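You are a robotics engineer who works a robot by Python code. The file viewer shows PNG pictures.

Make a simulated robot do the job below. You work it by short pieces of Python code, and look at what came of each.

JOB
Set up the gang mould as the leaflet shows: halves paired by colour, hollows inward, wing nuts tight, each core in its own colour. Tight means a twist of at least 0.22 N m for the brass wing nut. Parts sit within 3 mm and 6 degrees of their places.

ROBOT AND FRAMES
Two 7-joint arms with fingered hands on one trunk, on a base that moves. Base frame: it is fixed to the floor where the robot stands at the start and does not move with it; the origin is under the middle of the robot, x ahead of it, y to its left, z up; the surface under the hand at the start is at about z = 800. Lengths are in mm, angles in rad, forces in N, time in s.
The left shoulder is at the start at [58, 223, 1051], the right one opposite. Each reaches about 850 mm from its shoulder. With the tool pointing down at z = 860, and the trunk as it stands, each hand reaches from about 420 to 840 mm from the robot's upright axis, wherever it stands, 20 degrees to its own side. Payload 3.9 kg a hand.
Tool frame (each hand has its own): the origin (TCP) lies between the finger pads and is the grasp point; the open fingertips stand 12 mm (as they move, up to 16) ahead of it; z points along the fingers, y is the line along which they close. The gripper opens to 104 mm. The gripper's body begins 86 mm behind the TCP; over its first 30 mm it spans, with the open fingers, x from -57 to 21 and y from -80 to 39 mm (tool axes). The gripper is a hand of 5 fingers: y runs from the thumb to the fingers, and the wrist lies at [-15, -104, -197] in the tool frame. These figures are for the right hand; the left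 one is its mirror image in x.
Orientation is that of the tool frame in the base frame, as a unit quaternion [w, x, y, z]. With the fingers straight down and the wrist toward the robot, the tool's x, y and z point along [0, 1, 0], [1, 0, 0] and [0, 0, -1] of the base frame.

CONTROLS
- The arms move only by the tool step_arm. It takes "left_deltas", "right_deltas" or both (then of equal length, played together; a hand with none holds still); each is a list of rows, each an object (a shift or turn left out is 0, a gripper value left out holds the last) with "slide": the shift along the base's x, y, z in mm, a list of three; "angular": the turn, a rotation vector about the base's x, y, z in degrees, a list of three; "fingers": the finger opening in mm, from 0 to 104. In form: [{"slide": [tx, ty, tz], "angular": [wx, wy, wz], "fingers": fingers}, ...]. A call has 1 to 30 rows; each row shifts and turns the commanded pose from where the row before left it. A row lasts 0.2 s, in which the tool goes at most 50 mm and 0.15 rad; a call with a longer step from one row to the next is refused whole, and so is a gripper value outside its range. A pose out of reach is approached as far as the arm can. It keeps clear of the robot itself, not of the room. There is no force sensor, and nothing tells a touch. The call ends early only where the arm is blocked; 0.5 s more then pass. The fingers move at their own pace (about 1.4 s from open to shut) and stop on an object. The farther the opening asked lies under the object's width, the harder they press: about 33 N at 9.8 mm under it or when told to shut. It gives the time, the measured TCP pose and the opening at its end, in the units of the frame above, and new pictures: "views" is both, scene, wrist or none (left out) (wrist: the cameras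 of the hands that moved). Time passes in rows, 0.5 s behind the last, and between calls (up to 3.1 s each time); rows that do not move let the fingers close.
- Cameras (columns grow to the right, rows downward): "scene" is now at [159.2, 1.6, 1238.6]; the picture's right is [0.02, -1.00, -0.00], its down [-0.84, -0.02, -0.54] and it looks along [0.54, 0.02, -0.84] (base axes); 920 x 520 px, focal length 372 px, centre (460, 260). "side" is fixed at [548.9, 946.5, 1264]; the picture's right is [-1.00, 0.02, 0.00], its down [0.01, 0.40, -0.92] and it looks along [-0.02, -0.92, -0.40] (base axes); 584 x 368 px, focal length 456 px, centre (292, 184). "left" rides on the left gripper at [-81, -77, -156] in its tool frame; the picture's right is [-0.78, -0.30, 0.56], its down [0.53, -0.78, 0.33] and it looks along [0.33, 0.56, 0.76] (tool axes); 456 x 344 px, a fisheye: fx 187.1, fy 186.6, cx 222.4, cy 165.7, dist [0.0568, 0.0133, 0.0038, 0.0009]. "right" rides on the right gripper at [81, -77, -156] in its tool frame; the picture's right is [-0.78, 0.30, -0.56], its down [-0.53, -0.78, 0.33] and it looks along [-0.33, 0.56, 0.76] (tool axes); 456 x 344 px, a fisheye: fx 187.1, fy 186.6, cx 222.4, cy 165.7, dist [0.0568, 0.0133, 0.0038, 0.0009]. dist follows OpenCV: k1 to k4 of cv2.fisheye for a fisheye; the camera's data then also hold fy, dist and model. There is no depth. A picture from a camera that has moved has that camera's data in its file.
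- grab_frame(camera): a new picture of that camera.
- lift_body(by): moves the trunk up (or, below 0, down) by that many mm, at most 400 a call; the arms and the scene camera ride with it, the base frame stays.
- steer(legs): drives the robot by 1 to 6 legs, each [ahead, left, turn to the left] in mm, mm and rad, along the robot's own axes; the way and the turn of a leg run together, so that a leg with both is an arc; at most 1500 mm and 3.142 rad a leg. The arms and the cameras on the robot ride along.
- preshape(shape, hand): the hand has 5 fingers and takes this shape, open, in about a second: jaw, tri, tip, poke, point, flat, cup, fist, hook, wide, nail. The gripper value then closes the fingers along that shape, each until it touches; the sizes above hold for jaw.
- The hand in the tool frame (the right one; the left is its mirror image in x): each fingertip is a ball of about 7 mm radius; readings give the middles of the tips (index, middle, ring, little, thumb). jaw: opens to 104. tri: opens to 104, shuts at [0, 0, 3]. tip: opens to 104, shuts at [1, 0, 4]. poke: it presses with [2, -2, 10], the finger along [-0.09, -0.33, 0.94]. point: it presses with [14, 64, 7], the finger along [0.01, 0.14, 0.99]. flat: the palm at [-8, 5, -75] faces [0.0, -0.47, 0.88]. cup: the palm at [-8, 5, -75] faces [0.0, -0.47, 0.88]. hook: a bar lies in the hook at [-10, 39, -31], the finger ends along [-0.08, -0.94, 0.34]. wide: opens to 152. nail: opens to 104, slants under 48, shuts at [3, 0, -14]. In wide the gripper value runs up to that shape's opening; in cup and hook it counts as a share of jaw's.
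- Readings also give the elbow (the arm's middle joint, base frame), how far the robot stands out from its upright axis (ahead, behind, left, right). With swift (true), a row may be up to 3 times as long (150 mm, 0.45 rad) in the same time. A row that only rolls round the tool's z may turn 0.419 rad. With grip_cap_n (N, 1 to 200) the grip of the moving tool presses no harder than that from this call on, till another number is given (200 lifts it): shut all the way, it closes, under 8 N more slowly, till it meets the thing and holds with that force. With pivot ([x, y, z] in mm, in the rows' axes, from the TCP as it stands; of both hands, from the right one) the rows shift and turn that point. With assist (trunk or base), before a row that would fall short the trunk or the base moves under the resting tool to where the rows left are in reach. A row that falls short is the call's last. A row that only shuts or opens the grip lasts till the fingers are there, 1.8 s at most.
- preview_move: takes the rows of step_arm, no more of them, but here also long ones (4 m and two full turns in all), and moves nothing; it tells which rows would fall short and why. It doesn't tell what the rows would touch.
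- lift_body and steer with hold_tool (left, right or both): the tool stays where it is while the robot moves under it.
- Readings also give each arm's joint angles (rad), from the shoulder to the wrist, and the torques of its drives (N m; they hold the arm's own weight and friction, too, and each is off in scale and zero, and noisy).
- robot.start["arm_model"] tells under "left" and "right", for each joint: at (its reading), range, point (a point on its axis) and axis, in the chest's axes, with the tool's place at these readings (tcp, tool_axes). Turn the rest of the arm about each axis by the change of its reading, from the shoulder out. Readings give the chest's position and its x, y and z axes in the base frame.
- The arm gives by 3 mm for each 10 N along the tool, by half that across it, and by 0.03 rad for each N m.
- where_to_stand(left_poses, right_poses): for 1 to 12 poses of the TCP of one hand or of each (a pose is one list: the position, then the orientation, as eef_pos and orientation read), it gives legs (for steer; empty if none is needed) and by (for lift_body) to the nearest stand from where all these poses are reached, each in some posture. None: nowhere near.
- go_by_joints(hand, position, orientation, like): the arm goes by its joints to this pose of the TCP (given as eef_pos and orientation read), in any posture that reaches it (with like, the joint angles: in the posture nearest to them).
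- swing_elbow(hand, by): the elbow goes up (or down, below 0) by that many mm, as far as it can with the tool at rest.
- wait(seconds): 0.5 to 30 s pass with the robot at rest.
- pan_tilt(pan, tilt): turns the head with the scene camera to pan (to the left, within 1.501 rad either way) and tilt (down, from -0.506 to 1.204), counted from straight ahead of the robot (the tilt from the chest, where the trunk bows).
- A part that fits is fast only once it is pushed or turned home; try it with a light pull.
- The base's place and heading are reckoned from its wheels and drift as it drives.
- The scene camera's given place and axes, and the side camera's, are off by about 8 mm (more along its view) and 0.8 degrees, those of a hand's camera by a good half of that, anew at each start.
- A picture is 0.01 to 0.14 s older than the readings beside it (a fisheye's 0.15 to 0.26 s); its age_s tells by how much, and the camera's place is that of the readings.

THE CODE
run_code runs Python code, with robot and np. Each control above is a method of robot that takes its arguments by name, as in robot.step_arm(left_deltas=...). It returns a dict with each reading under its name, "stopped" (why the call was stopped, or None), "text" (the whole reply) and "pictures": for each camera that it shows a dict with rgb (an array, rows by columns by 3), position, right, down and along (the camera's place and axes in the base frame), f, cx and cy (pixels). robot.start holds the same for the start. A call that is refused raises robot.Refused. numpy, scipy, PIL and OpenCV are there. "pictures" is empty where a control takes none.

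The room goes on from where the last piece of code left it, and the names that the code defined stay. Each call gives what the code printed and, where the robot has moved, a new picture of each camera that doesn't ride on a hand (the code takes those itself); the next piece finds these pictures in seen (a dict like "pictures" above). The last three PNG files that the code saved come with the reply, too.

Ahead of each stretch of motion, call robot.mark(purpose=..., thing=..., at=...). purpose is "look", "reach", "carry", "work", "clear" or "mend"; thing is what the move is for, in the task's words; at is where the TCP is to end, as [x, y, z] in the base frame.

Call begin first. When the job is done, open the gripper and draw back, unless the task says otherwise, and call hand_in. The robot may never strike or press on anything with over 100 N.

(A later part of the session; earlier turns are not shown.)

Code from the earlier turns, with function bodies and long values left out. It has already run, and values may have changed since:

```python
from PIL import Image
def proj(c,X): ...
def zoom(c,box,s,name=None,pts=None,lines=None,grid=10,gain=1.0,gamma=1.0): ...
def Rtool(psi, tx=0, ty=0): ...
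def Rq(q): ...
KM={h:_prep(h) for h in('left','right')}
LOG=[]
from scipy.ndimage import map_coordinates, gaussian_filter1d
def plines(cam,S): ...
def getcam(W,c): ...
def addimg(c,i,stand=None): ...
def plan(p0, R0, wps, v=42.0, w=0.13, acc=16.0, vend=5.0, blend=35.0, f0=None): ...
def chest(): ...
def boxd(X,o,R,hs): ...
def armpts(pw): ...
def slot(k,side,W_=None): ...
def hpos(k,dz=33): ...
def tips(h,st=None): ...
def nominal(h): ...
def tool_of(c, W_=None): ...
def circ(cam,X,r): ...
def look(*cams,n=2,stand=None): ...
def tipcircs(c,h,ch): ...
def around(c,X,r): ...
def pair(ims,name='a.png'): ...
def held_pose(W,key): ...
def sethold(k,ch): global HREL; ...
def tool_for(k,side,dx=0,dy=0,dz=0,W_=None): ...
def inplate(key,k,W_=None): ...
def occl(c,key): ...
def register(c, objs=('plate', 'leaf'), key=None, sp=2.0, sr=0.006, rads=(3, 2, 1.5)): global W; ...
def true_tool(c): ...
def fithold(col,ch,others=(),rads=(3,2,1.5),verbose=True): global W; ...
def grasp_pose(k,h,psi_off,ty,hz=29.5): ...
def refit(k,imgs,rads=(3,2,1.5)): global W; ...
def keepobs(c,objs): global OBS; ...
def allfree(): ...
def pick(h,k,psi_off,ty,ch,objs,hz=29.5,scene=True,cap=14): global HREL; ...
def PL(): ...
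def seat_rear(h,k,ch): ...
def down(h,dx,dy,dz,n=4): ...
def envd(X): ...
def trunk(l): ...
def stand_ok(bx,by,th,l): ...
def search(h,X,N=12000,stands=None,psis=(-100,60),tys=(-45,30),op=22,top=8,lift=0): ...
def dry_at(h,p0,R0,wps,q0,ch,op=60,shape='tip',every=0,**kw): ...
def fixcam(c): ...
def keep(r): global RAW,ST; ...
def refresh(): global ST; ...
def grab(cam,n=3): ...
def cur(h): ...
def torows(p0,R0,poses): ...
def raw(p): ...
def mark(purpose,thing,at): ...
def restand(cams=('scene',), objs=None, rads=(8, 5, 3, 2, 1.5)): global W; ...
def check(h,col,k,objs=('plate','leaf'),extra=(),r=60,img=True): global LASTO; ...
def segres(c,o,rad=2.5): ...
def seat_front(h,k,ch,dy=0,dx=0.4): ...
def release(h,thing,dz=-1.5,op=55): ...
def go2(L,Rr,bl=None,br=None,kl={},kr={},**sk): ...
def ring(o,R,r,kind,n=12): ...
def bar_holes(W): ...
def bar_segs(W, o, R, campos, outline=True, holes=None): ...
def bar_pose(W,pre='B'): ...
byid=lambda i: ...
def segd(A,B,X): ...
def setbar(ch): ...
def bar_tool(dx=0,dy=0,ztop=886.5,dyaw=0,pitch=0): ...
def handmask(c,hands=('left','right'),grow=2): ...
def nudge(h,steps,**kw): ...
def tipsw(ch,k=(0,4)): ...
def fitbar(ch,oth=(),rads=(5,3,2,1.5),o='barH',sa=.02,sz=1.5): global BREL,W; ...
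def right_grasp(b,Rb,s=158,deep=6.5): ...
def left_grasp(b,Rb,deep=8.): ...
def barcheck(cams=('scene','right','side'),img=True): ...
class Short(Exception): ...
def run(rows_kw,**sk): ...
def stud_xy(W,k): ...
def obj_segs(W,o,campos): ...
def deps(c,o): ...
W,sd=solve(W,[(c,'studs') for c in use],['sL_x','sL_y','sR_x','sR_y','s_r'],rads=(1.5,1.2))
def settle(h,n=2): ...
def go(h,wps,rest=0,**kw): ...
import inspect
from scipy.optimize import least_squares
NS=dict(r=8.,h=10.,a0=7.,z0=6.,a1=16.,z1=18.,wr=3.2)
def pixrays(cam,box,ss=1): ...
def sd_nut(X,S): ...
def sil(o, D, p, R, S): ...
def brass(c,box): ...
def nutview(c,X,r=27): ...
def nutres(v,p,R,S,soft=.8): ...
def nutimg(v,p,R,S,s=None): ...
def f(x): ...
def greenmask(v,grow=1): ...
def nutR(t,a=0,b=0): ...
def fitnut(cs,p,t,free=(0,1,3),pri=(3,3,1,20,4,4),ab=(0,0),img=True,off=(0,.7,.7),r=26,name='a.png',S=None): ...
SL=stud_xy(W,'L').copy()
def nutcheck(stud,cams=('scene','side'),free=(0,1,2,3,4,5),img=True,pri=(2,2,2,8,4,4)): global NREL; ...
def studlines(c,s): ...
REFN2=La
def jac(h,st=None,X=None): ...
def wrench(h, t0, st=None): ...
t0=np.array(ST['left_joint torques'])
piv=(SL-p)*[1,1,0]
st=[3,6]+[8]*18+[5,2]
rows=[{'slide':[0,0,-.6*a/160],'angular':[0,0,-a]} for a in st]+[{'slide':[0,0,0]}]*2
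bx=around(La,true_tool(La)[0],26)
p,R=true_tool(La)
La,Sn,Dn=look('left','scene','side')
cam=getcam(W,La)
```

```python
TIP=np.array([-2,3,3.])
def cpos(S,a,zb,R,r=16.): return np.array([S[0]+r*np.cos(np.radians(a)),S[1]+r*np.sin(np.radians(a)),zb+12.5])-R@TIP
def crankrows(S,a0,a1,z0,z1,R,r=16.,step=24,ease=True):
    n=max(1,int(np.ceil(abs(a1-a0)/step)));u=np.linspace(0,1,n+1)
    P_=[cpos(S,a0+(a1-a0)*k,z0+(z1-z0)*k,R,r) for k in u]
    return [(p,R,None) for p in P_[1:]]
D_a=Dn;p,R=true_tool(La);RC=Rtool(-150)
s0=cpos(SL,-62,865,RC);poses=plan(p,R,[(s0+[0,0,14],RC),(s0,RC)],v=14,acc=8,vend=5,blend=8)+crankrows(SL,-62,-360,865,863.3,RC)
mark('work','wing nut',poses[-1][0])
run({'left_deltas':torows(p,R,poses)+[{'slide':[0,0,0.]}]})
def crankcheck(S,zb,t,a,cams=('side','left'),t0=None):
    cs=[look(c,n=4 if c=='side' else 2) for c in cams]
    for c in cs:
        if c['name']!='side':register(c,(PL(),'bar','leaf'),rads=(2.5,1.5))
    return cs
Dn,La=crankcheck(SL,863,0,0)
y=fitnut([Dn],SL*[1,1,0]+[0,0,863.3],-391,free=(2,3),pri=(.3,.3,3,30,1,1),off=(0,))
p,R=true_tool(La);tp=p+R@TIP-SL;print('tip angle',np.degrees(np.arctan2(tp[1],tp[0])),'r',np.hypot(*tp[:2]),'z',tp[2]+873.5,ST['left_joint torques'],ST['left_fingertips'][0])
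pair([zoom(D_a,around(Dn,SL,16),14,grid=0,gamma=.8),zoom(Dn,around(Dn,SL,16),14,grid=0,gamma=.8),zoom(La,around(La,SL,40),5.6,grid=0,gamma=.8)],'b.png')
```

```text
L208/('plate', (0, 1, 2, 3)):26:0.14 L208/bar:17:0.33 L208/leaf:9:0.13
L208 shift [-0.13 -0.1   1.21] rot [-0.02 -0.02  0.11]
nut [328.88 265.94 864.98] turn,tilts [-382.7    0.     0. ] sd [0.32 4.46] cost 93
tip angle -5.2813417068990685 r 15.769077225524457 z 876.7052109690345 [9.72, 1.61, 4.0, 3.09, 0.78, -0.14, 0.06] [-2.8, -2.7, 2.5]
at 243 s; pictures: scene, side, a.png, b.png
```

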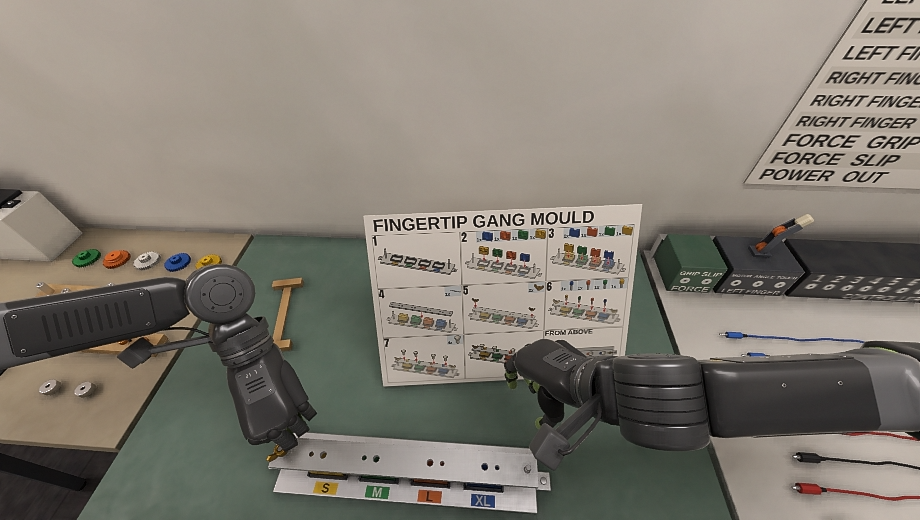

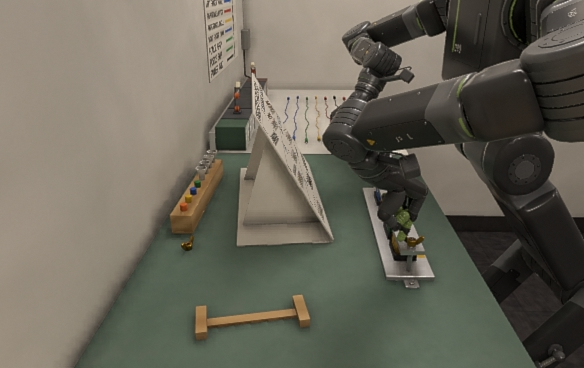

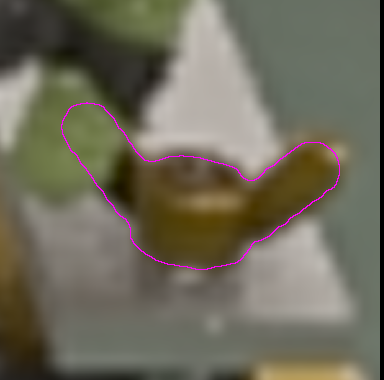

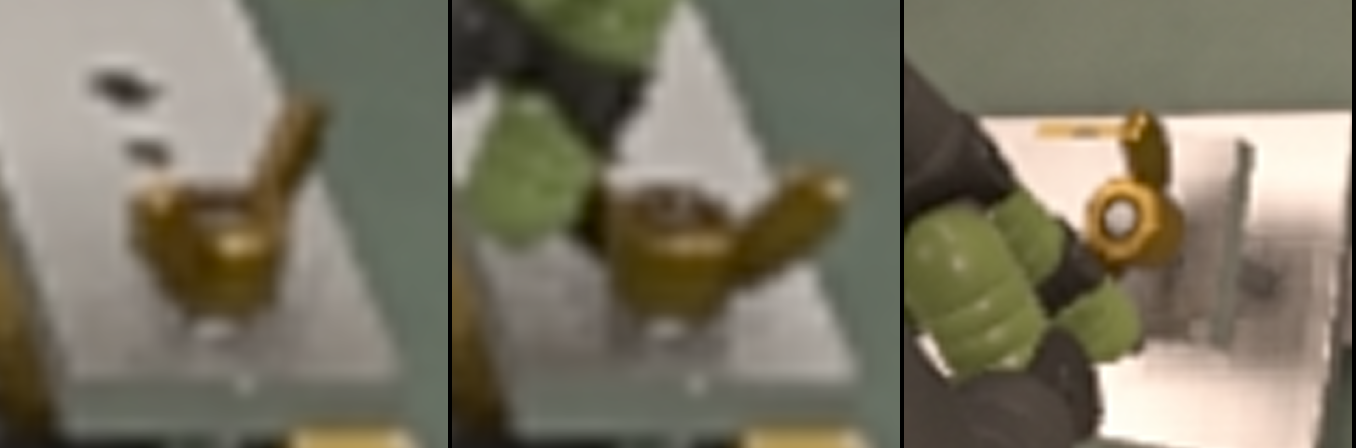

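```python
print(np.array(ST['left_fingertips']),ST['left_width'])
def vprof(c,S):
    cam=getcam(W,c);zs=np.arange(856,880,.25);d=(cam['position']-S)*[1,1,0];d/=np.linalg.norm(d);n=np.array([-d[1],d[0],0]);out=[]
    for k in(-1.5,0,1.5):
        X=np.array([S[0],S[1],0])+d*8+n*k+zs[:,None]*[0,0,1];U=proj(cam,X);out.append([map_coordinates(c['flt'][...,j],[U[:,1]-.5,U[:,0]-.5],order=3) for j in range(3)])
    return zs,np.mean(out,0)
D_b=look('side',n=8)
for c in(D_a,Dn,D_b):
    zs,pr=vprof(c,SL);L=pr.mean(0);g=np.gradient(L);k=np.argmin(g[:50]);k2=50+np.argmax(g[50:85]);par=lambda g,k:zs[k]+.25*.5*(g[k-1]-g[k+1])/(g[k-1]-2*g[k]+g[k+1])
    print(c['id'],'bottom edge %.2f top %.2f'%(par(g,k),par(g,k2)),L[::4].round())
y=fitnut([La],SL*[1,1,0]+[0,0,864.5],-383,free=(2,3),pri=(.3,.3,3,30,1,1),off=(.3,))
cam=getcam(W,La);Image.fromarray(zoom(La,around(La,SL,40),11,grid=10,gamma=.8,lines=[circ(cam,t,6) for t in tipsw(La,(0,4))]+studlines(La,SL))).save('b.png')
```

```text
[[ -2.8  -2.7   2.5]
 [  9.2  -3.5 -47.2]
 [ 25.3  -6.7 -55.2]
 [ 36.8  -9.1 -62. ]
 [ -6.   -4.  -40.7]] 0.2
D206 bottom edge 865.24 top 874.75 [ 78.  88.  98. 100.  96.  88.  86.  97. 102.  82.  54.  41.  39.  38.  36.  34.  31.  31.  42.  68.  86.  79.  69.  71.]
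D207 bottom edge 865.31 top 874.59 [79. 82. 84. 83. 79. 72. 71. 83. 91. 75. 50. 39. 37. 38. 38. 36. 34. 34. 45. 68. 79. 64. 48. 50.]
D209 bottom edge 865.30 top 874.59 [79. 82. 84. 83. 78. 72. 70. 83. 91. 75. 50. 39. 37. 38. 38. 36. 34. 34. 45. 69. 79. 64. 48. 50.]
nut [328.88 265.94 865.7 ] turn,tilts [-379.32    0.      0.  ] sd [0.59 1.2 ] cost 194
at 243 s; pictures: a.png, b.png
```

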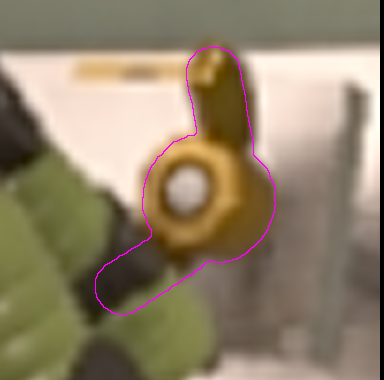

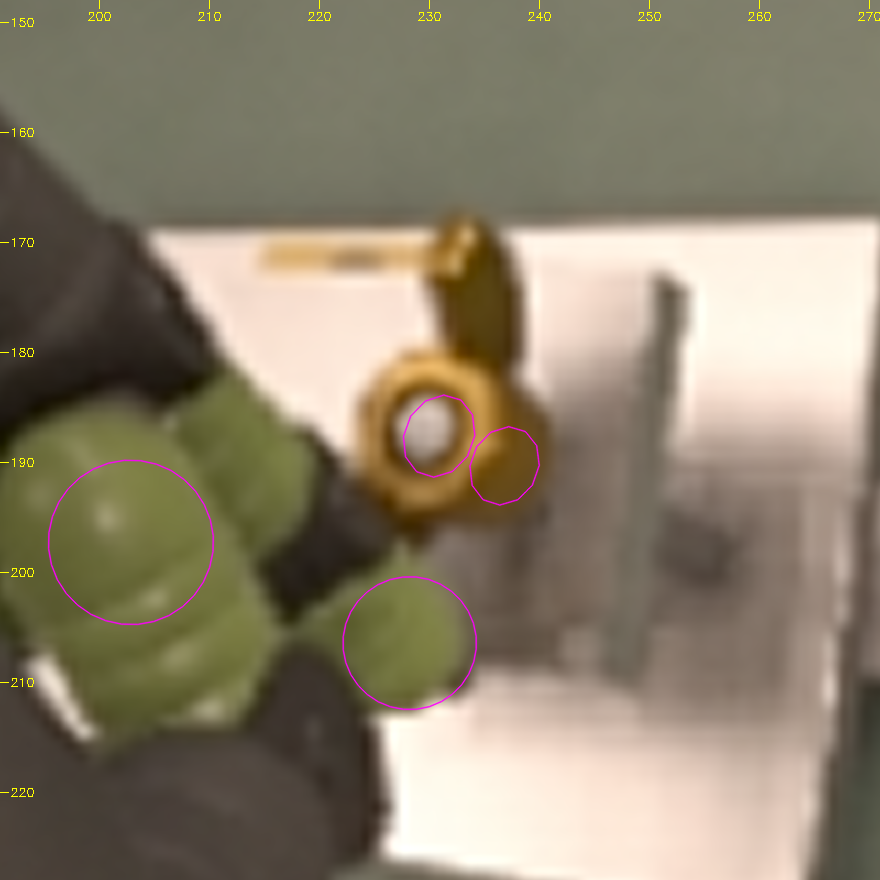

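```python
TIP=np.array([-2.8,-1.6,2.])
def tipnow(La,S):
    p,R=true_tool(La);tp=p+R@TIP-S;a=np.degrees(np.arctan2(tp[1],tp[0]));print('tip angle %.0f r %.1f z %.1f'%(a,np.hypot(*tp[:2]),tp[2]+S[2]),ST['left_joint torques'],ST['left_fingertips'][0]);return a
def nutz(c,S):
    zs,pr=vprof(c,S);L=pr.mean(0);g=np.gradient(L);par=lambda g,k:zs[k]+.25*.5*(g[k-1]-g[k+1])/(g[k-1]-2*g[k]+g[k+1])
    k=10+np.argmin(g[10:50]);k2=50+np.argmax(g[50:85]);print(c['id'],'bottom edge %.2f top %.2f'%(par(g,k),par(g,k2)));return par(g,k)
a=tipnow(La,SL);p,R=true_tool(La)
poses=crankrows(SL,a,-360,864.6,863.8,RC,r=15.5)
mark('work','wing nut',poses[-1][0])
run({'left_deltas':torows(p,R,poses)+[{'slide':[0,0,0.]}]})
Dn,La=crankcheck(SL,863,0,0);zb=nutz(Dn,SL);a=tipnow(La,SL)
y=fitnut([La,Dn],SL*[1,1,0]+[0,0,zb],a-31,free=(2,3),pri=(.3,.3,3,30,1,1),off=(.3,0))
pair([zoom(D_a,around(Dn,SL,16),14,grid=0,gamma=.8),zoom(Dn,around(Dn,SL,16),14,grid=0,gamma=.8),zoom(La,around(La,SL,40),5.6,grid=0,gamma=.8)],'b.png')
```

```text
tip angle 5 r 19.3 z 877.7 [9.72, 1.61, 4.0, 3.09, 0.78, -0.14, 0.06] [-2.8, -2.7, 2.5]
L211/('plate', (0, 1, 2, 3)):29:0.23 L211/bar:18:0.14 L211/leaf:10:0.09
L211 shift [ 1.03 -0.35  0.44] rot [-0.    0.04  0.05]
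D210 bottom edge 865.31 top 873.15
tip angle -2 r 15.1 z 875.8 [10.44, 1.94, 4.29, 3.35, 0.66, -0.21, 0.16] [-2.9, -2.3, 2.0]
nut [328.88 265.94 864.12] turn,tilts [-35.75   0.     0.  ] sd [0.29 1.17] cost 275
at 247 s; pictures: scene, side, a.png, b.png
```

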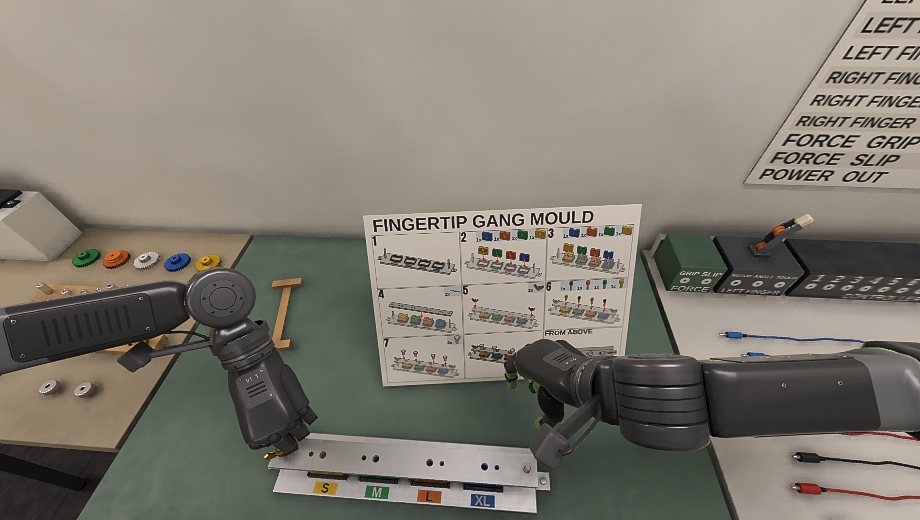

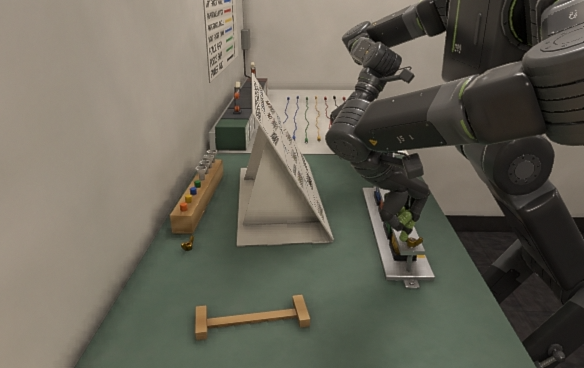

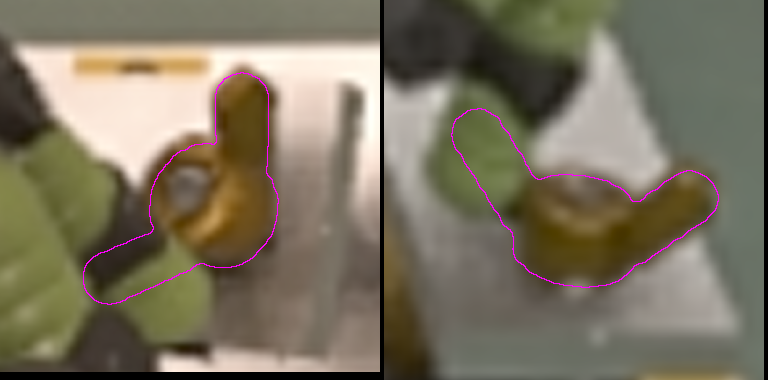

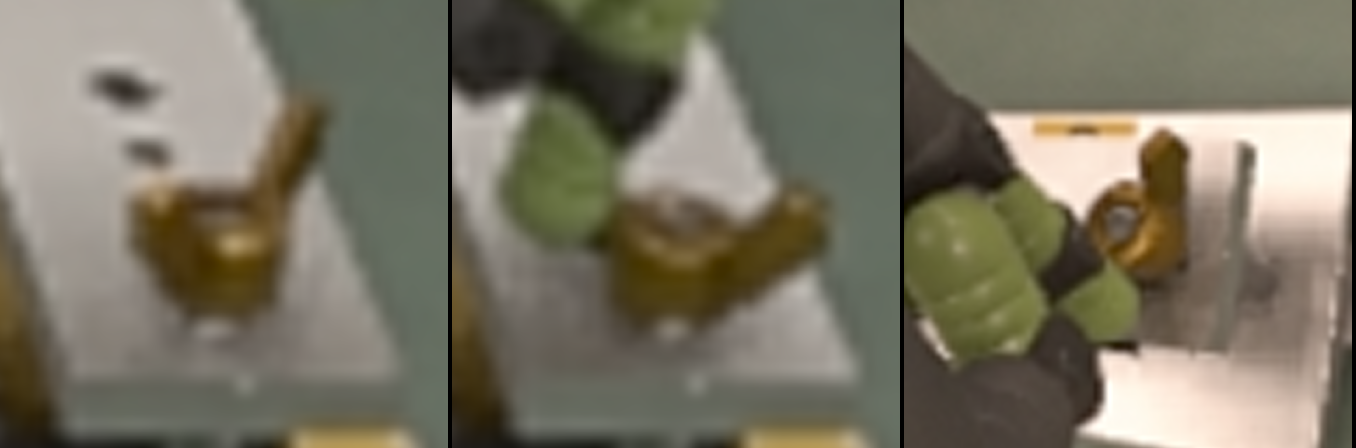

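```python
p,R=true_tool(La)
poses=crankrows(SL,a,-540,864.0,862.3,RC,r=15.8)
mark('work','wing nut',poses[-1][0])
run({'left_deltas':torows(p,R,poses)+[{'slide':[0,0,0.]}]})
Dn,La=crankcheck(SL,863,0,0);zb=nutz(Dn,SL);a=tipnow(La,SL)
y=fitnut([La,Dn],SL*[1,1,0]+[0,0,862.3],a-31,free=(2,3),pri=(.3,.3,3,30,1,1),off=(.3,0))
pair([zoom(D_a,around(Dn,SL,16),14,grid=0,gamma=.8),zoom(Dn,around(Dn,SL,16),14,grid=0,gamma=.8),zoom(La,around(La,SL,40),5.6,grid=0,gamma=.8)],'b.png')
```

```text
L213/('plate', (0, 1, 2, 3)):26:0.11 L213/bar:5:0.40 L213/leaf:14:0.15
L213 shift [ 0.32 -0.68  0.66] rot [-0.04 -0.1   0.01]
D212 bottom edge 862.07 top 874.72
tip angle -178 r 16.4 z 875.0 [10.05, 2.99, 4.24, 2.39, 0.21, -0.42, 0.13] [-2.2, 3.7, 4.6]
nut [328.88 265.94 862.31] turn,tilts [-183.26    0.      0.  ] sd [0.26 0.82] cost 327
at 253 s; pictures: scene, side, a.png, b.png
```

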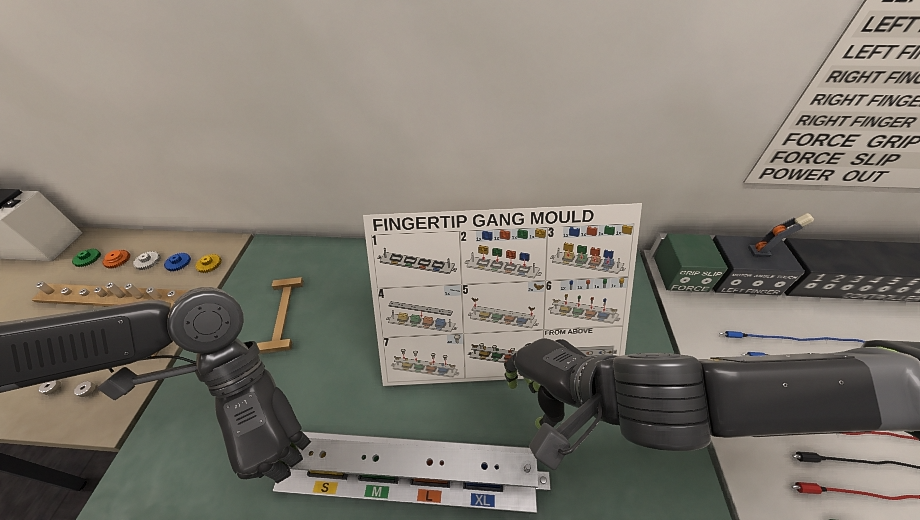

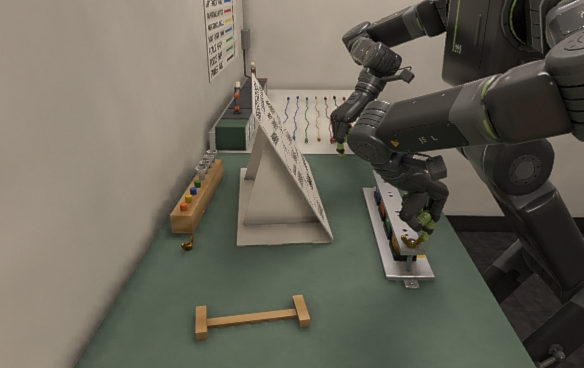

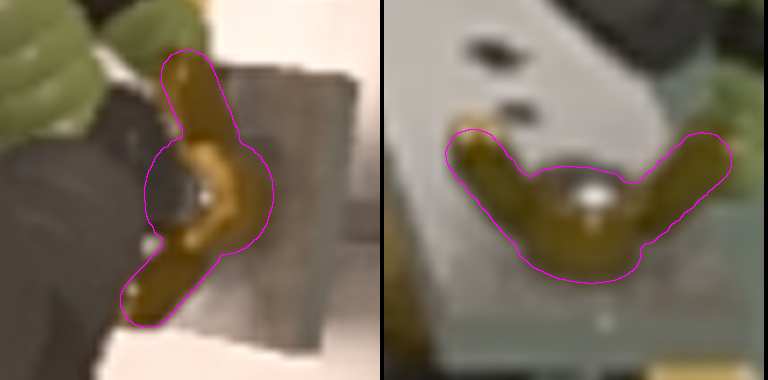

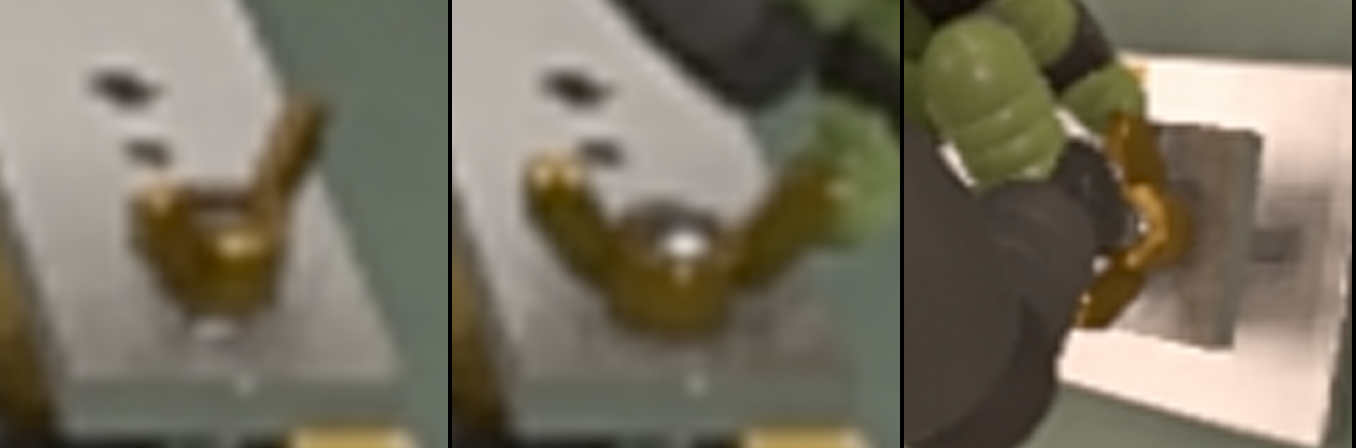

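```python
print(np.array(ST['left_fingertips']),ST['left_width'])
print(KM['left'].keys())
for st in LOG[-14:]: print(st['time_s'],st['left_joint angles'],st['left_joint torques'])
```

```text
[[ -2.2   3.7   4.6]
 [  9.2  -3.5 -47.2]
 [ 25.3  -6.7 -55.2]
 [ 36.8  -9.1 -62. ]
 [ -5.8  -2.  -40.4]] 0.2
dict_keys(['A', 'K', 'K2', 'P', 'at', 'lo', 'hi', 'tcp', 'TA'])
218.1 [0.866, 0.979, -1.222, 1.475, 1.77, -0.855, -1.025] [13.4, 5.07, 4.97, 3.05, 0.33, 0.27, 0.19]
219.2 [0.866, 0.977, -1.222, 1.473, 1.77, -0.855, -1.023] [12.76, 5.75, 5.15, 2.92, 0.43, 0.26, 0.1]
222.9 [0.663, 1.646, -1.332, 2.365, 1.548, -0.506, -0.696] [5.45, 8.2, 3.78, 3.76, 0.3, 0.34, 0.19]
223.8 [0.663, 1.635, -1.33, 2.354, 1.55, -0.51, -0.698] [4.91, 8.61, 3.69, 3.73, 0.21, 0.44, 0.15]
225.1 [0.653, 1.627, -1.339, 2.342, 1.541, -0.497, -0.703] [5.37, 8.84, 3.67, 3.76, 0.14, 0.46, 0.14]
226.4 [0.648, 1.623, -1.344, 2.337, 1.536, -0.487, -0.709] [5.18, 9.66, 3.9, 2.84, 0.13, 0.35, -0.03]
227.3 [0.646, 1.621, -1.344, 2.335, 1.534, -0.483, -0.709] [4.3, 9.14, 2.99, 2.39, -0.02, 0.01, 0.03]
232.3 [1.323, 0.853, -1.899, 2.239, 1.463, -1.82, -2.532] [11.63, 1.19, 3.58, 1.87, -0.24, -0.72, 0.25]
234.4 [1.319, 0.857, -1.897, 2.241, 1.457, -1.819, -2.529] [11.56, 1.71, 3.28, 3.57, 0.29, -0.7, 0.07]
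237.4 [1.361, 1.23, -1.765, 2.155, 1.941, -1.382, -1.796] [8.96, 2.26, 3.96, 2.94, 0.52, -0.21, 0.1]
239.0 [1.361, 1.23, -1.765, 2.155, 1.941, -1.382, -1.798] [9.66, 2.23, 4.26, 2.52, 0.51, -0.25, 0.1]
243.0 [1.332, 1.157, -1.805, 2.023, 1.925, -1.349, -1.881] [9.72, 1.61, 4.0, 3.09, 0.78, -0.14, 0.06]
247.0 [1.304, 1.162, -1.78, 2.04, 1.906, -1.351, -1.862] [10.44, 1.94, 4.29, 3.35, 0.66, -0.21, 0.16]
253.0 [1.314, 1.223, -1.834, 2.14, 1.874, -1.302, -1.843] [10.05, 2.99, 4.24, 2.39, 0.21, -0.42, 0.13]
at 253 s; pictures: none, as the robot has not moved
```

```python
def gfeat(h,st):
    m=KM[h];q=np.array(st[h+'_joint angles']);ca=np.array(st['chest axes']).T;up=ca.T@[0,0,1.];R=np.eye(3);Rs=[];ax=[];d=q-m['at']
    for i in range(7):
        ax.append(R@m['A'][i]);R=R@(np.eye(3)+np.sin(d[i])*m['K'][i]+(1-np.cos(d[i]))*m['K2'][i]);Rs.append(R)
    F=np.zeros((7,21))
    for i in range(7):
        for j in range(i,7):F[i,3*j:3*j+3]=np.cross(up,ax[i])@Rs[j]
    return F
GM={}
def gfit(h,sel=None):
    L=[st for st in LOG if h+'_joint torques' in st and (sel is None or sel(st))];F=np.array([gfeat(h,s) for s in L]);T=np.array([s[h+'_joint torques'] for s in L])
    sg=np.array([.35,.35,.2,.25,.08,.06,.05])
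    def f(x): return np.r_[(((F@x[:21])*(1+x[21:28])+x[28:]-T)/sg).ravel(),x[:21]/5,x[21:28]/.05,x[28:]/(sg*2)]
    s=least_squares(f,np.zeros(35),loss='soft_l1');x=s.x;res=(F@x[:21])*(1+x[21:28])+x[28:]-T
    GM[h]=x;print(h,len(L),'mad',np.median(np.abs(res),0)*1.48,'scale',x[21:28],'off',x[28:]);return res
def ext(h,st=None):
    st=st or ST;x=GM[h];return (np.array(st[h+'_joint torques'])-x[28:])/(1+x[21:28])-gfeat(h,st)@x[:21]
def force(h,st=None,tip=(0,0,3)):
    st=st or ST;Jv,Jw=jac(h,st);r=Rq(st[h+'_orientation'])@np.array(tip,float)/1000;J=Jv+np.cross(Jw,r);sg=np.array([.35,.35,.2,.25,.08,.06,.05])
    A=J/sg[:,None];F=np.linalg.lstsq(A,ext(h,st)/sg,rcond=None)[0];return F
gfit('left');gfit('right')
for st in LOG[-16:]:print(st['time_s'],ext('left',st),force('left',st))
```

```text
left 115 mad [0.28 0.29 0.19 0.23 0.03 0.04 0.04] scale [-0.02  0.01 -0.24  0.13  0.01 -0.01 -0.  ] off [-0.1   0.19  0.02  0.92  0.08 -0.17  0.11]
right 115 mad [0.29 0.33 0.2  0.29 0.05 0.05 0.04] scale [-0.04  0.    0.01  0.02 -0.04  0.06  0.  ] off [ 0.1   0.25  0.56 -0.06  0.12 -0.06 -0.04]
211.3 [-0.11 -0.05 -0.28 -0.05 -0.04  0.02 -0.01] [-0.22  0.   -0.85]
216.8 [-0.02 -0.39 -0.38  0.02 -0.04  0.06  0.05] [ 0.35 -0.59 -1.05]
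218.1 [ 0.22 -0.81 -0.23 -0.19 -0.04  0.03  0.06] [ 0.33 -0.56 -0.86]
219.2 [-0.45 -0.12  0.01 -0.3   0.06  0.02 -0.03] [ 0.17 -0.18 -0.46]
222.9 [ 0.53 -0.48  0.27  0.07  0.13 -0.07  0.07] [-0.58  0.19  1.51]
223.8 [-0.13 -0.07  0.11  0.04  0.04  0.03  0.03] [-0.01 -0.16  0.24]
225.1 [ 0.33  0.08  0.11  0.01 -0.03  0.05  0.02] [0.17 0.16 0.52]
226.4 [ 0.13  0.86  0.44 -0.83 -0.03 -0.06 -0.16] [0.3  2.01 1.17]
227.3 [-0.78  0.34 -0.76 -1.24 -0.18 -0.4  -0.1 ] [-0.16  1.21 -3.47]
232.3 [ 0.25 -0.34  0.11 -1.31 -0.56 -0.01  0.13] [ 2.25  1.13 -2.27]
234.4 [ 0.23  0.14 -0.28  0.17 -0.04  0.01 -0.05] [-0.11  0.16 -0.47]
237.4 [-0.75  0.17 -0.29  0.24 -0.05  0.09 -0.03] [-0.45 -0.52 -1.72]
239.0 [-0.04  0.14  0.1  -0.13 -0.06  0.05 -0.03] [ 0.34  0.03 -0.17]
243.0 [-0.89 -0.67 -0.35  0.34  0.22  0.22 -0.07] [-0.88 -1.82 -1.78]
247.0 [ 0.   -0.57  0.07  0.48  0.1   0.14  0.04] [-0.14 -0.95 -0.03]
253.0 [ 0.63  0.48  0.39 -0.61 -0.34 -0.1   0.  ] [1.34 1.63 0.7 ]
at 253 s; pictures: none, as the robot has not moved
```

```python
p,R=true_tool(La)
poses=crankrows(SL,a,-350,862.3,861.8,RC,r=15.)
mark('work','wing nut',poses[-1][0])
run({'left_deltas':torows(p,R,poses)+[{'slide':[0,0,0.]}]})
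Dn,La=crankcheck(SL,863,0,0);a=tipnow(La,SL);print('force',force('left'))
for t_ in(a-25,a+25,a+75):y=fitnut([La,Dn],SL*[1,1,0]+[0,0,861.8],t_,free=(2,3),pri=(.3,.3,3,60,1,1),off=(.3,0))
pair([zoom(Dn,around(Dn,SL,16),14,grid=0,gamma=.8),zoom(La,around(La,SL,40),5.6,grid=0,gamma=.8)],'b.png')
```

```text
L215/('plate', (0, 1, 2, 3)):27:0.25 L215/bar:10:0.09 L215/leaf:9:0.11
L215 shift [ 0.12 -0.15  0.8 ] rot [-0.08  0.06 -0.09]
tip angle 18 r 16.6 z 872.9 [9.88, 1.75, 4.22, 2.98, 0.75, 0.14, 0.0] [-3.6, -4.4, 1.0]
force [ 0.13 -2.54 -1.94]
nut [328.88 265.94 860.68] turn,tilts [-5.1  0.   0. ] sd [0.34 1.29] cost 272
nut [328.88 265.94 860.68] turn,tilts [-5.07  0.    0.  ] sd [0.34 1.29] cost 272
nut [328.88 265.94 861.36] turn,tilts [115.18   0.     0.  ] sd [0.35 1.9 ] cost 489
at 255 s; pictures: scene, side, a.png, b.png
```

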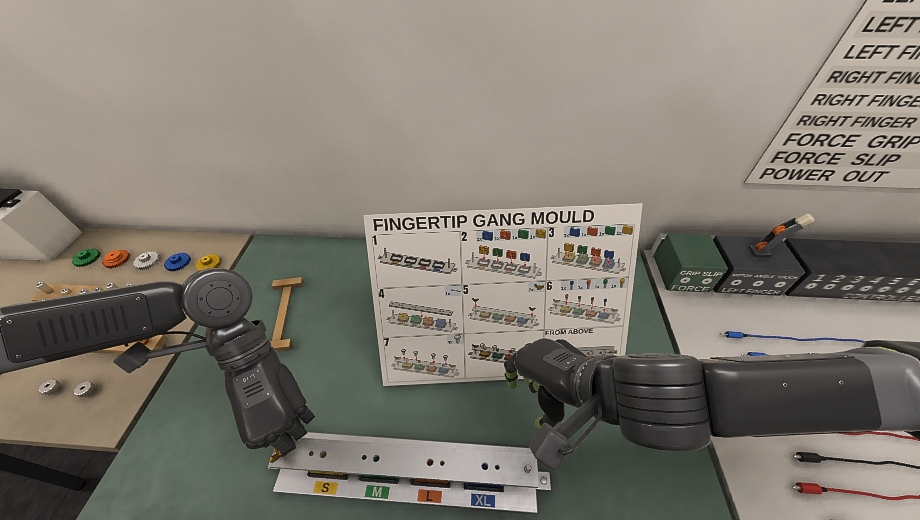

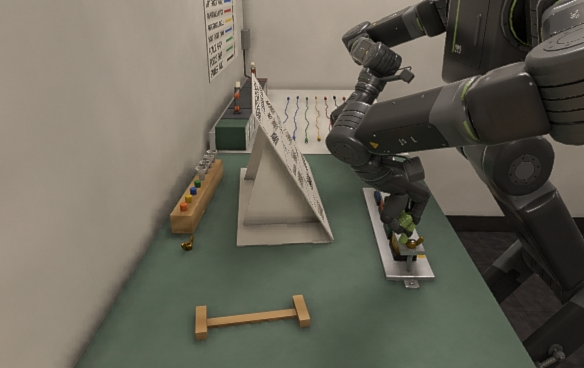

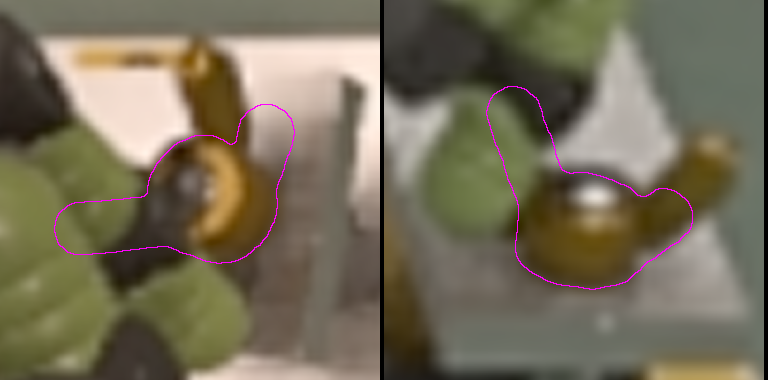

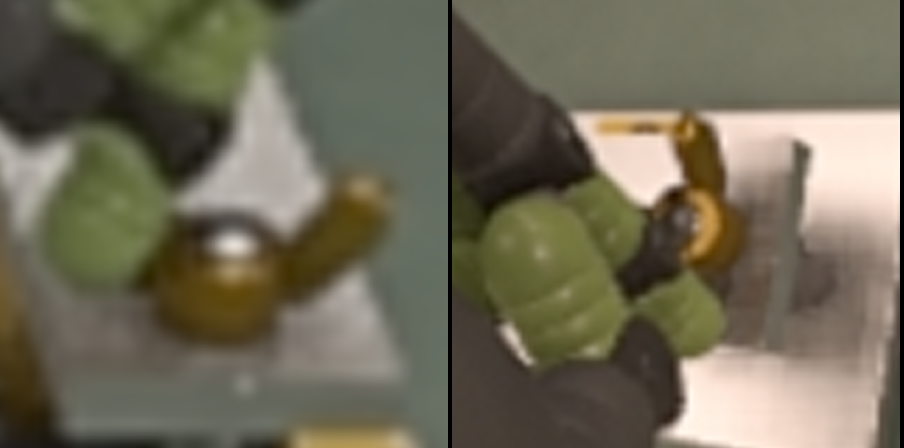

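```python
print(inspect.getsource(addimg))
D214=Dn;D_c=look('side',n=10)
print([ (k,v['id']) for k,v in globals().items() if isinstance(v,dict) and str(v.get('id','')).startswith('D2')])
nutz(D_c,SL);print(vprof(D_c,SL)[1].mean(1)[::4].round())
cam=getcam(W,D_c)
L_=[]
for z in(861.2,):L_+=plines(cam,np.array(ring(np.r_[SL[:2],z],np.eye(3),7.8,1,24)[0]))
pair([zoom(D_c,around(D_c,SL,14),24,grid=5,gamma=.7,lines=L_),zoom(D_c,around(D_c,SL,14),24,grid=5,gamma=.7)])
```

```text
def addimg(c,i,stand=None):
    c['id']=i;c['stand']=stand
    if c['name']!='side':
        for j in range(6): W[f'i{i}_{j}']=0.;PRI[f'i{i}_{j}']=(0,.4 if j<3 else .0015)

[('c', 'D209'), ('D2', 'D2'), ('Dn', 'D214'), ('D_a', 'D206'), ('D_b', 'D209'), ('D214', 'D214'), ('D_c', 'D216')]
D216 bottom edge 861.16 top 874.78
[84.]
at 255 s; pictures: a.png
```

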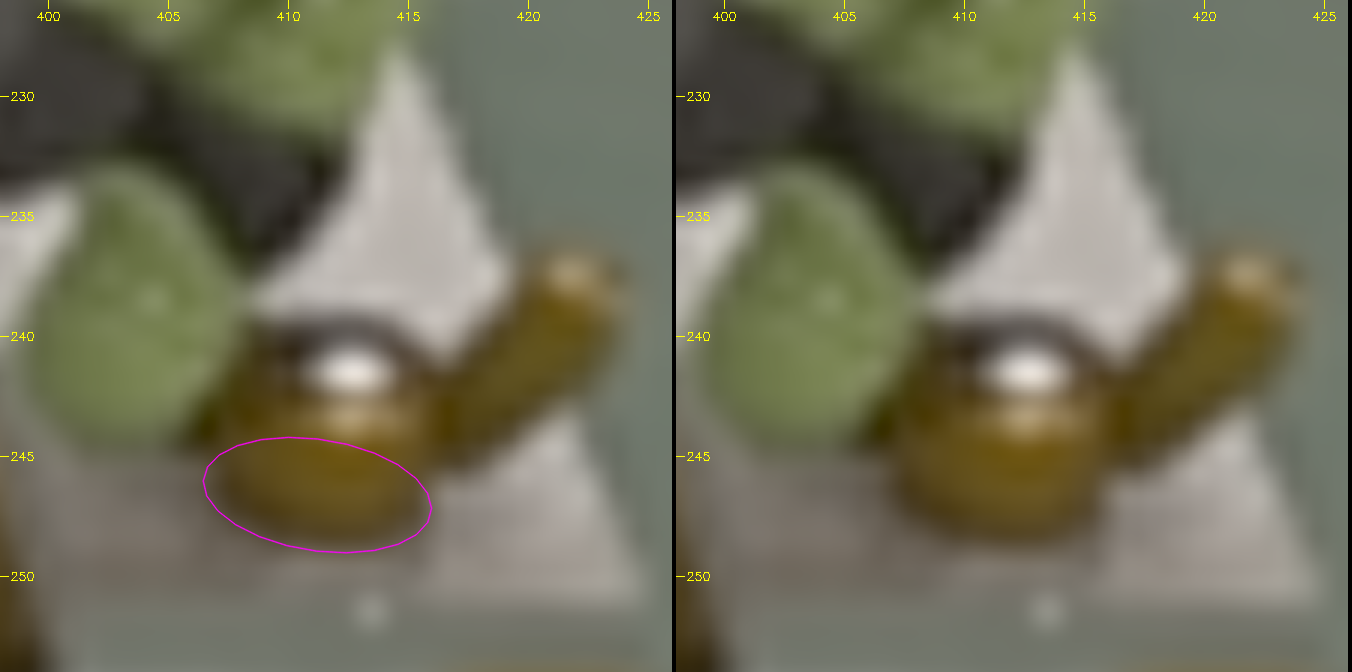

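```python
p,R=true_tool(La);th=-5.1
def wingpose(S,th,psi,r=14.,z=13.3,zb=861.2):
    Rg=Rtool(psi);return np.array([S[0]+r*np.cos(np.radians(th)),S[1]+r*np.sin(np.radians(th)),zb+z])-Rg@[0,0,2.],Rg
G,Rg=wingpose(SL,th,th-90)
mark('clear','wing nut',G+[0,0,32])
go('left',[(p+[0,3,22],R),(G+[0,0,32],Rg)],base=(p,R),v=30,w=.14)
mark('reach','wing nut',G)
keep(robot.preshape(shape='tip',hand='left'))
p,R=cur('left')
go('left',[(G+[0,0,17],Rg,22)],f0=90,v=4,acc=4,vend=2,rest=1)
Dn,La=crankcheck(SL,863,0,0);Sn=look('scene');register(Sn,(PL(),'bar','leaf'),rads=(2.5,1.5))
y=fitnut([La,Dn,Sn],SL*[1,1,0]+[0,0,861.3],th,free=(2,3),pri=(.3,.3,3,60,1,1),off=(.3,0,.3))
p,R=true_tool(La);print(p-G,np.array(ST['left_fingertips']),ST['left_width'],force('left'))
cam=getcam(W,La);Image.fromarray(zoom(La,around(La,SL,40),11,grid=10,gamma=.8,lines=[circ(cam,t,6) for t in tipsw(La,(0,4))]+studlines(La,SL))).save('b.png')
```

```text
left at [343.   262.53 909.17] err [ 0.18 -2.17  0.67] w 0.2 q [1.265, 1.517, -1.723, 2.248, 1.887, -0.881, -1.197] elb [153.9, 548.2, 1220.1] t 258.0
left at [342.16 264.88 891.51] err [-0.67  0.19 -1.99] w 24.6 q [1.232, 1.501, -1.744, 2.222, 1.874, -0.845, -1.23] elb [160.9, 548.7, 1213.9] t 260.6
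L218/('plate', (0, 1, 2, 3)):171:0.26 L218/bar:206:0.10 L218/leaf:75:0.10
L218 shift [ 0.81 -0.63  1.1 ] rot [0.06 0.09 0.09]
S219/('plate', (0, 1, 2, 3)):209:0.19 S219/bar:141:0.19 S219/leaf:115:0.15
S219 shift [ 0.24 -0.54  0.24] rot [0.05 0.02 0.01]
nut [328.88 265.94 861.98] turn,tilts [-19.86   0.     0.  ] sd [0.32 0.68] cost 399
[ 0.04 -0.15 15.92] [[ -0.6  14.4   2. ]
 [  9.2  -3.5 -47.2]
 [ 24.6  -6.5 -56. ]
 [ 36.3  -8.7 -62. ]
 [ -0.4 -18.9   2.1]] 24.6 [-0.24 -0.25 -0.77]
at 261 s; pictures: scene, side, a.png, b.png
```

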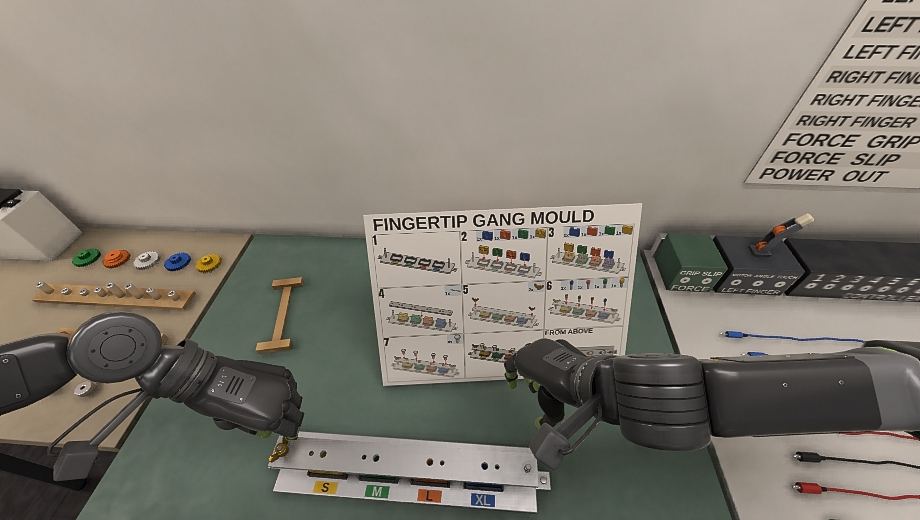

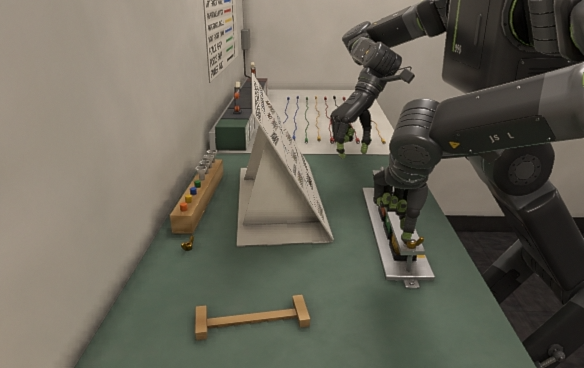

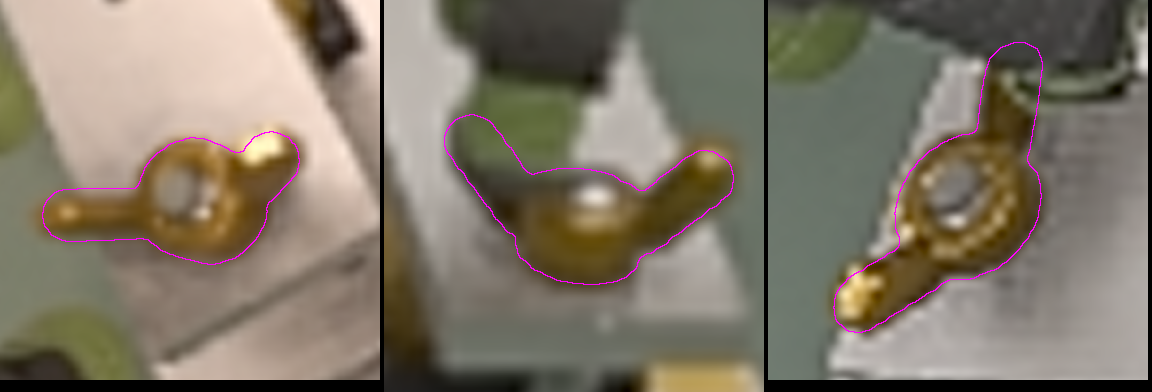

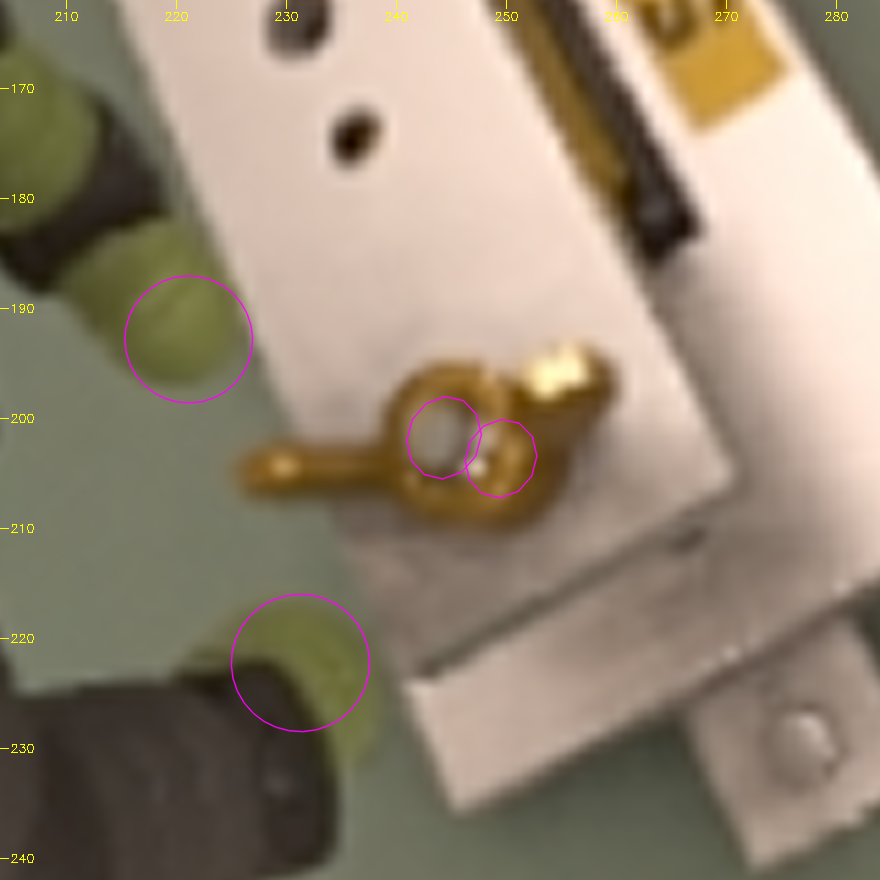

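```python
th=y[3];G,Rg=wingpose(SL,th,th-90,r=13.5,z=13.5)
mark('reach','wing nut',G)
go('left',[(G+[0,0,8],Rg,18),(G,Rg,14)],base=(p,R),f0=22,v=14,w=.1,acc=8,vend=3)
keep(robot.step_arm(left_deltas=[{'fingers':0}],grip_cap_n=30))
print(ST['left_width'],np.array(ST['left_fingertips'])[[0,4]],force('left'))
def tcheck(S,th,img=True):
    La=look('left');register(La,(PL(),'bar','leaf'),rads=(2.5,1.5));Dn=look('side',n=3)
    y=fitnut([La],S*[1,1,0]+[0,0,861.6],th,free=(3,),pri=(.3,.3,3,60,1,1),off=(.5,),img=False);p,R=true_tool(La);F=force('left');tw=tipsw(La,(0,4))-S*[1,1,0]
    u=np.array([np.cos(np.radians(y[3])),np.sin(np.radians(y[3])),0]);n=np.array([u[1],-u[0],0])
    print('psi %.0f'%np.degrees(np.arctan2(R[1,1],R[0,1])),'nut %.1f'%y[3],'F',F,'tangential %.1f radial %.1f'%(F@n,F@u),'w',ST['left_width'],'tips along,across,z',[(round(t@u,1),round(t@n,1),round(t[2]-861.2,1)) for t in tw],'in tool',np.array(ST['left_fingertips'])[[0,4]].ravel())
    if img:
        v=nutview(La,S*[1,1,0]+[0,0,861.6],30);pair([nutimg(v,y[:3],nutR(y[3]),NS,s=8),zoom(La,v['box'],8,grid=0,gamma=.7),zoom(Dn,around(Dn,S,16),15,grid=0,gamma=.8)])
    return La,y[3]
La,th=tcheck(SL,th)
```

```text
left at [340.77 263.25 878.02] err [-0.81  1.89  1.32] w 12.0 q [1.29, 1.395, -1.826, 2.14, 1.929, -0.951, -1.459] elb [192.9, 544.5, 1205.5] t 262.1
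0.1 [[-1.2  5.9  3.7]
 [-0.2 -5.5  2.3]] [-1.97  0.09  0.77]
L220/('plate', (0, 1, 2, 3)):140:0.16 L220/bar:119:0.15 L220/leaf:58:0.11
L220 shift [ 0.58 -1.41  0.54] rot [0.06 0.07 0.05]
nut [328.88 265.94 861.6 ] turn,tilts [-24.1   0.    0. ] sd [1.15] cost 163
psi -110 nut -24.1 F [-1.97  0.09  0.77] tangential 0.7 radial -1.8 w 0.1 tips along,across,z [(np.float64(12.9), np.float64(3.8), np.float64(12.5)), (np.float64(13.0), np.float64(-7.7), np.float64(13.9))] in tool [-1.2  5.9  3.7 -0.2 -5.5  2.3]
at 264 s; pictures: scene, side, a.png
```

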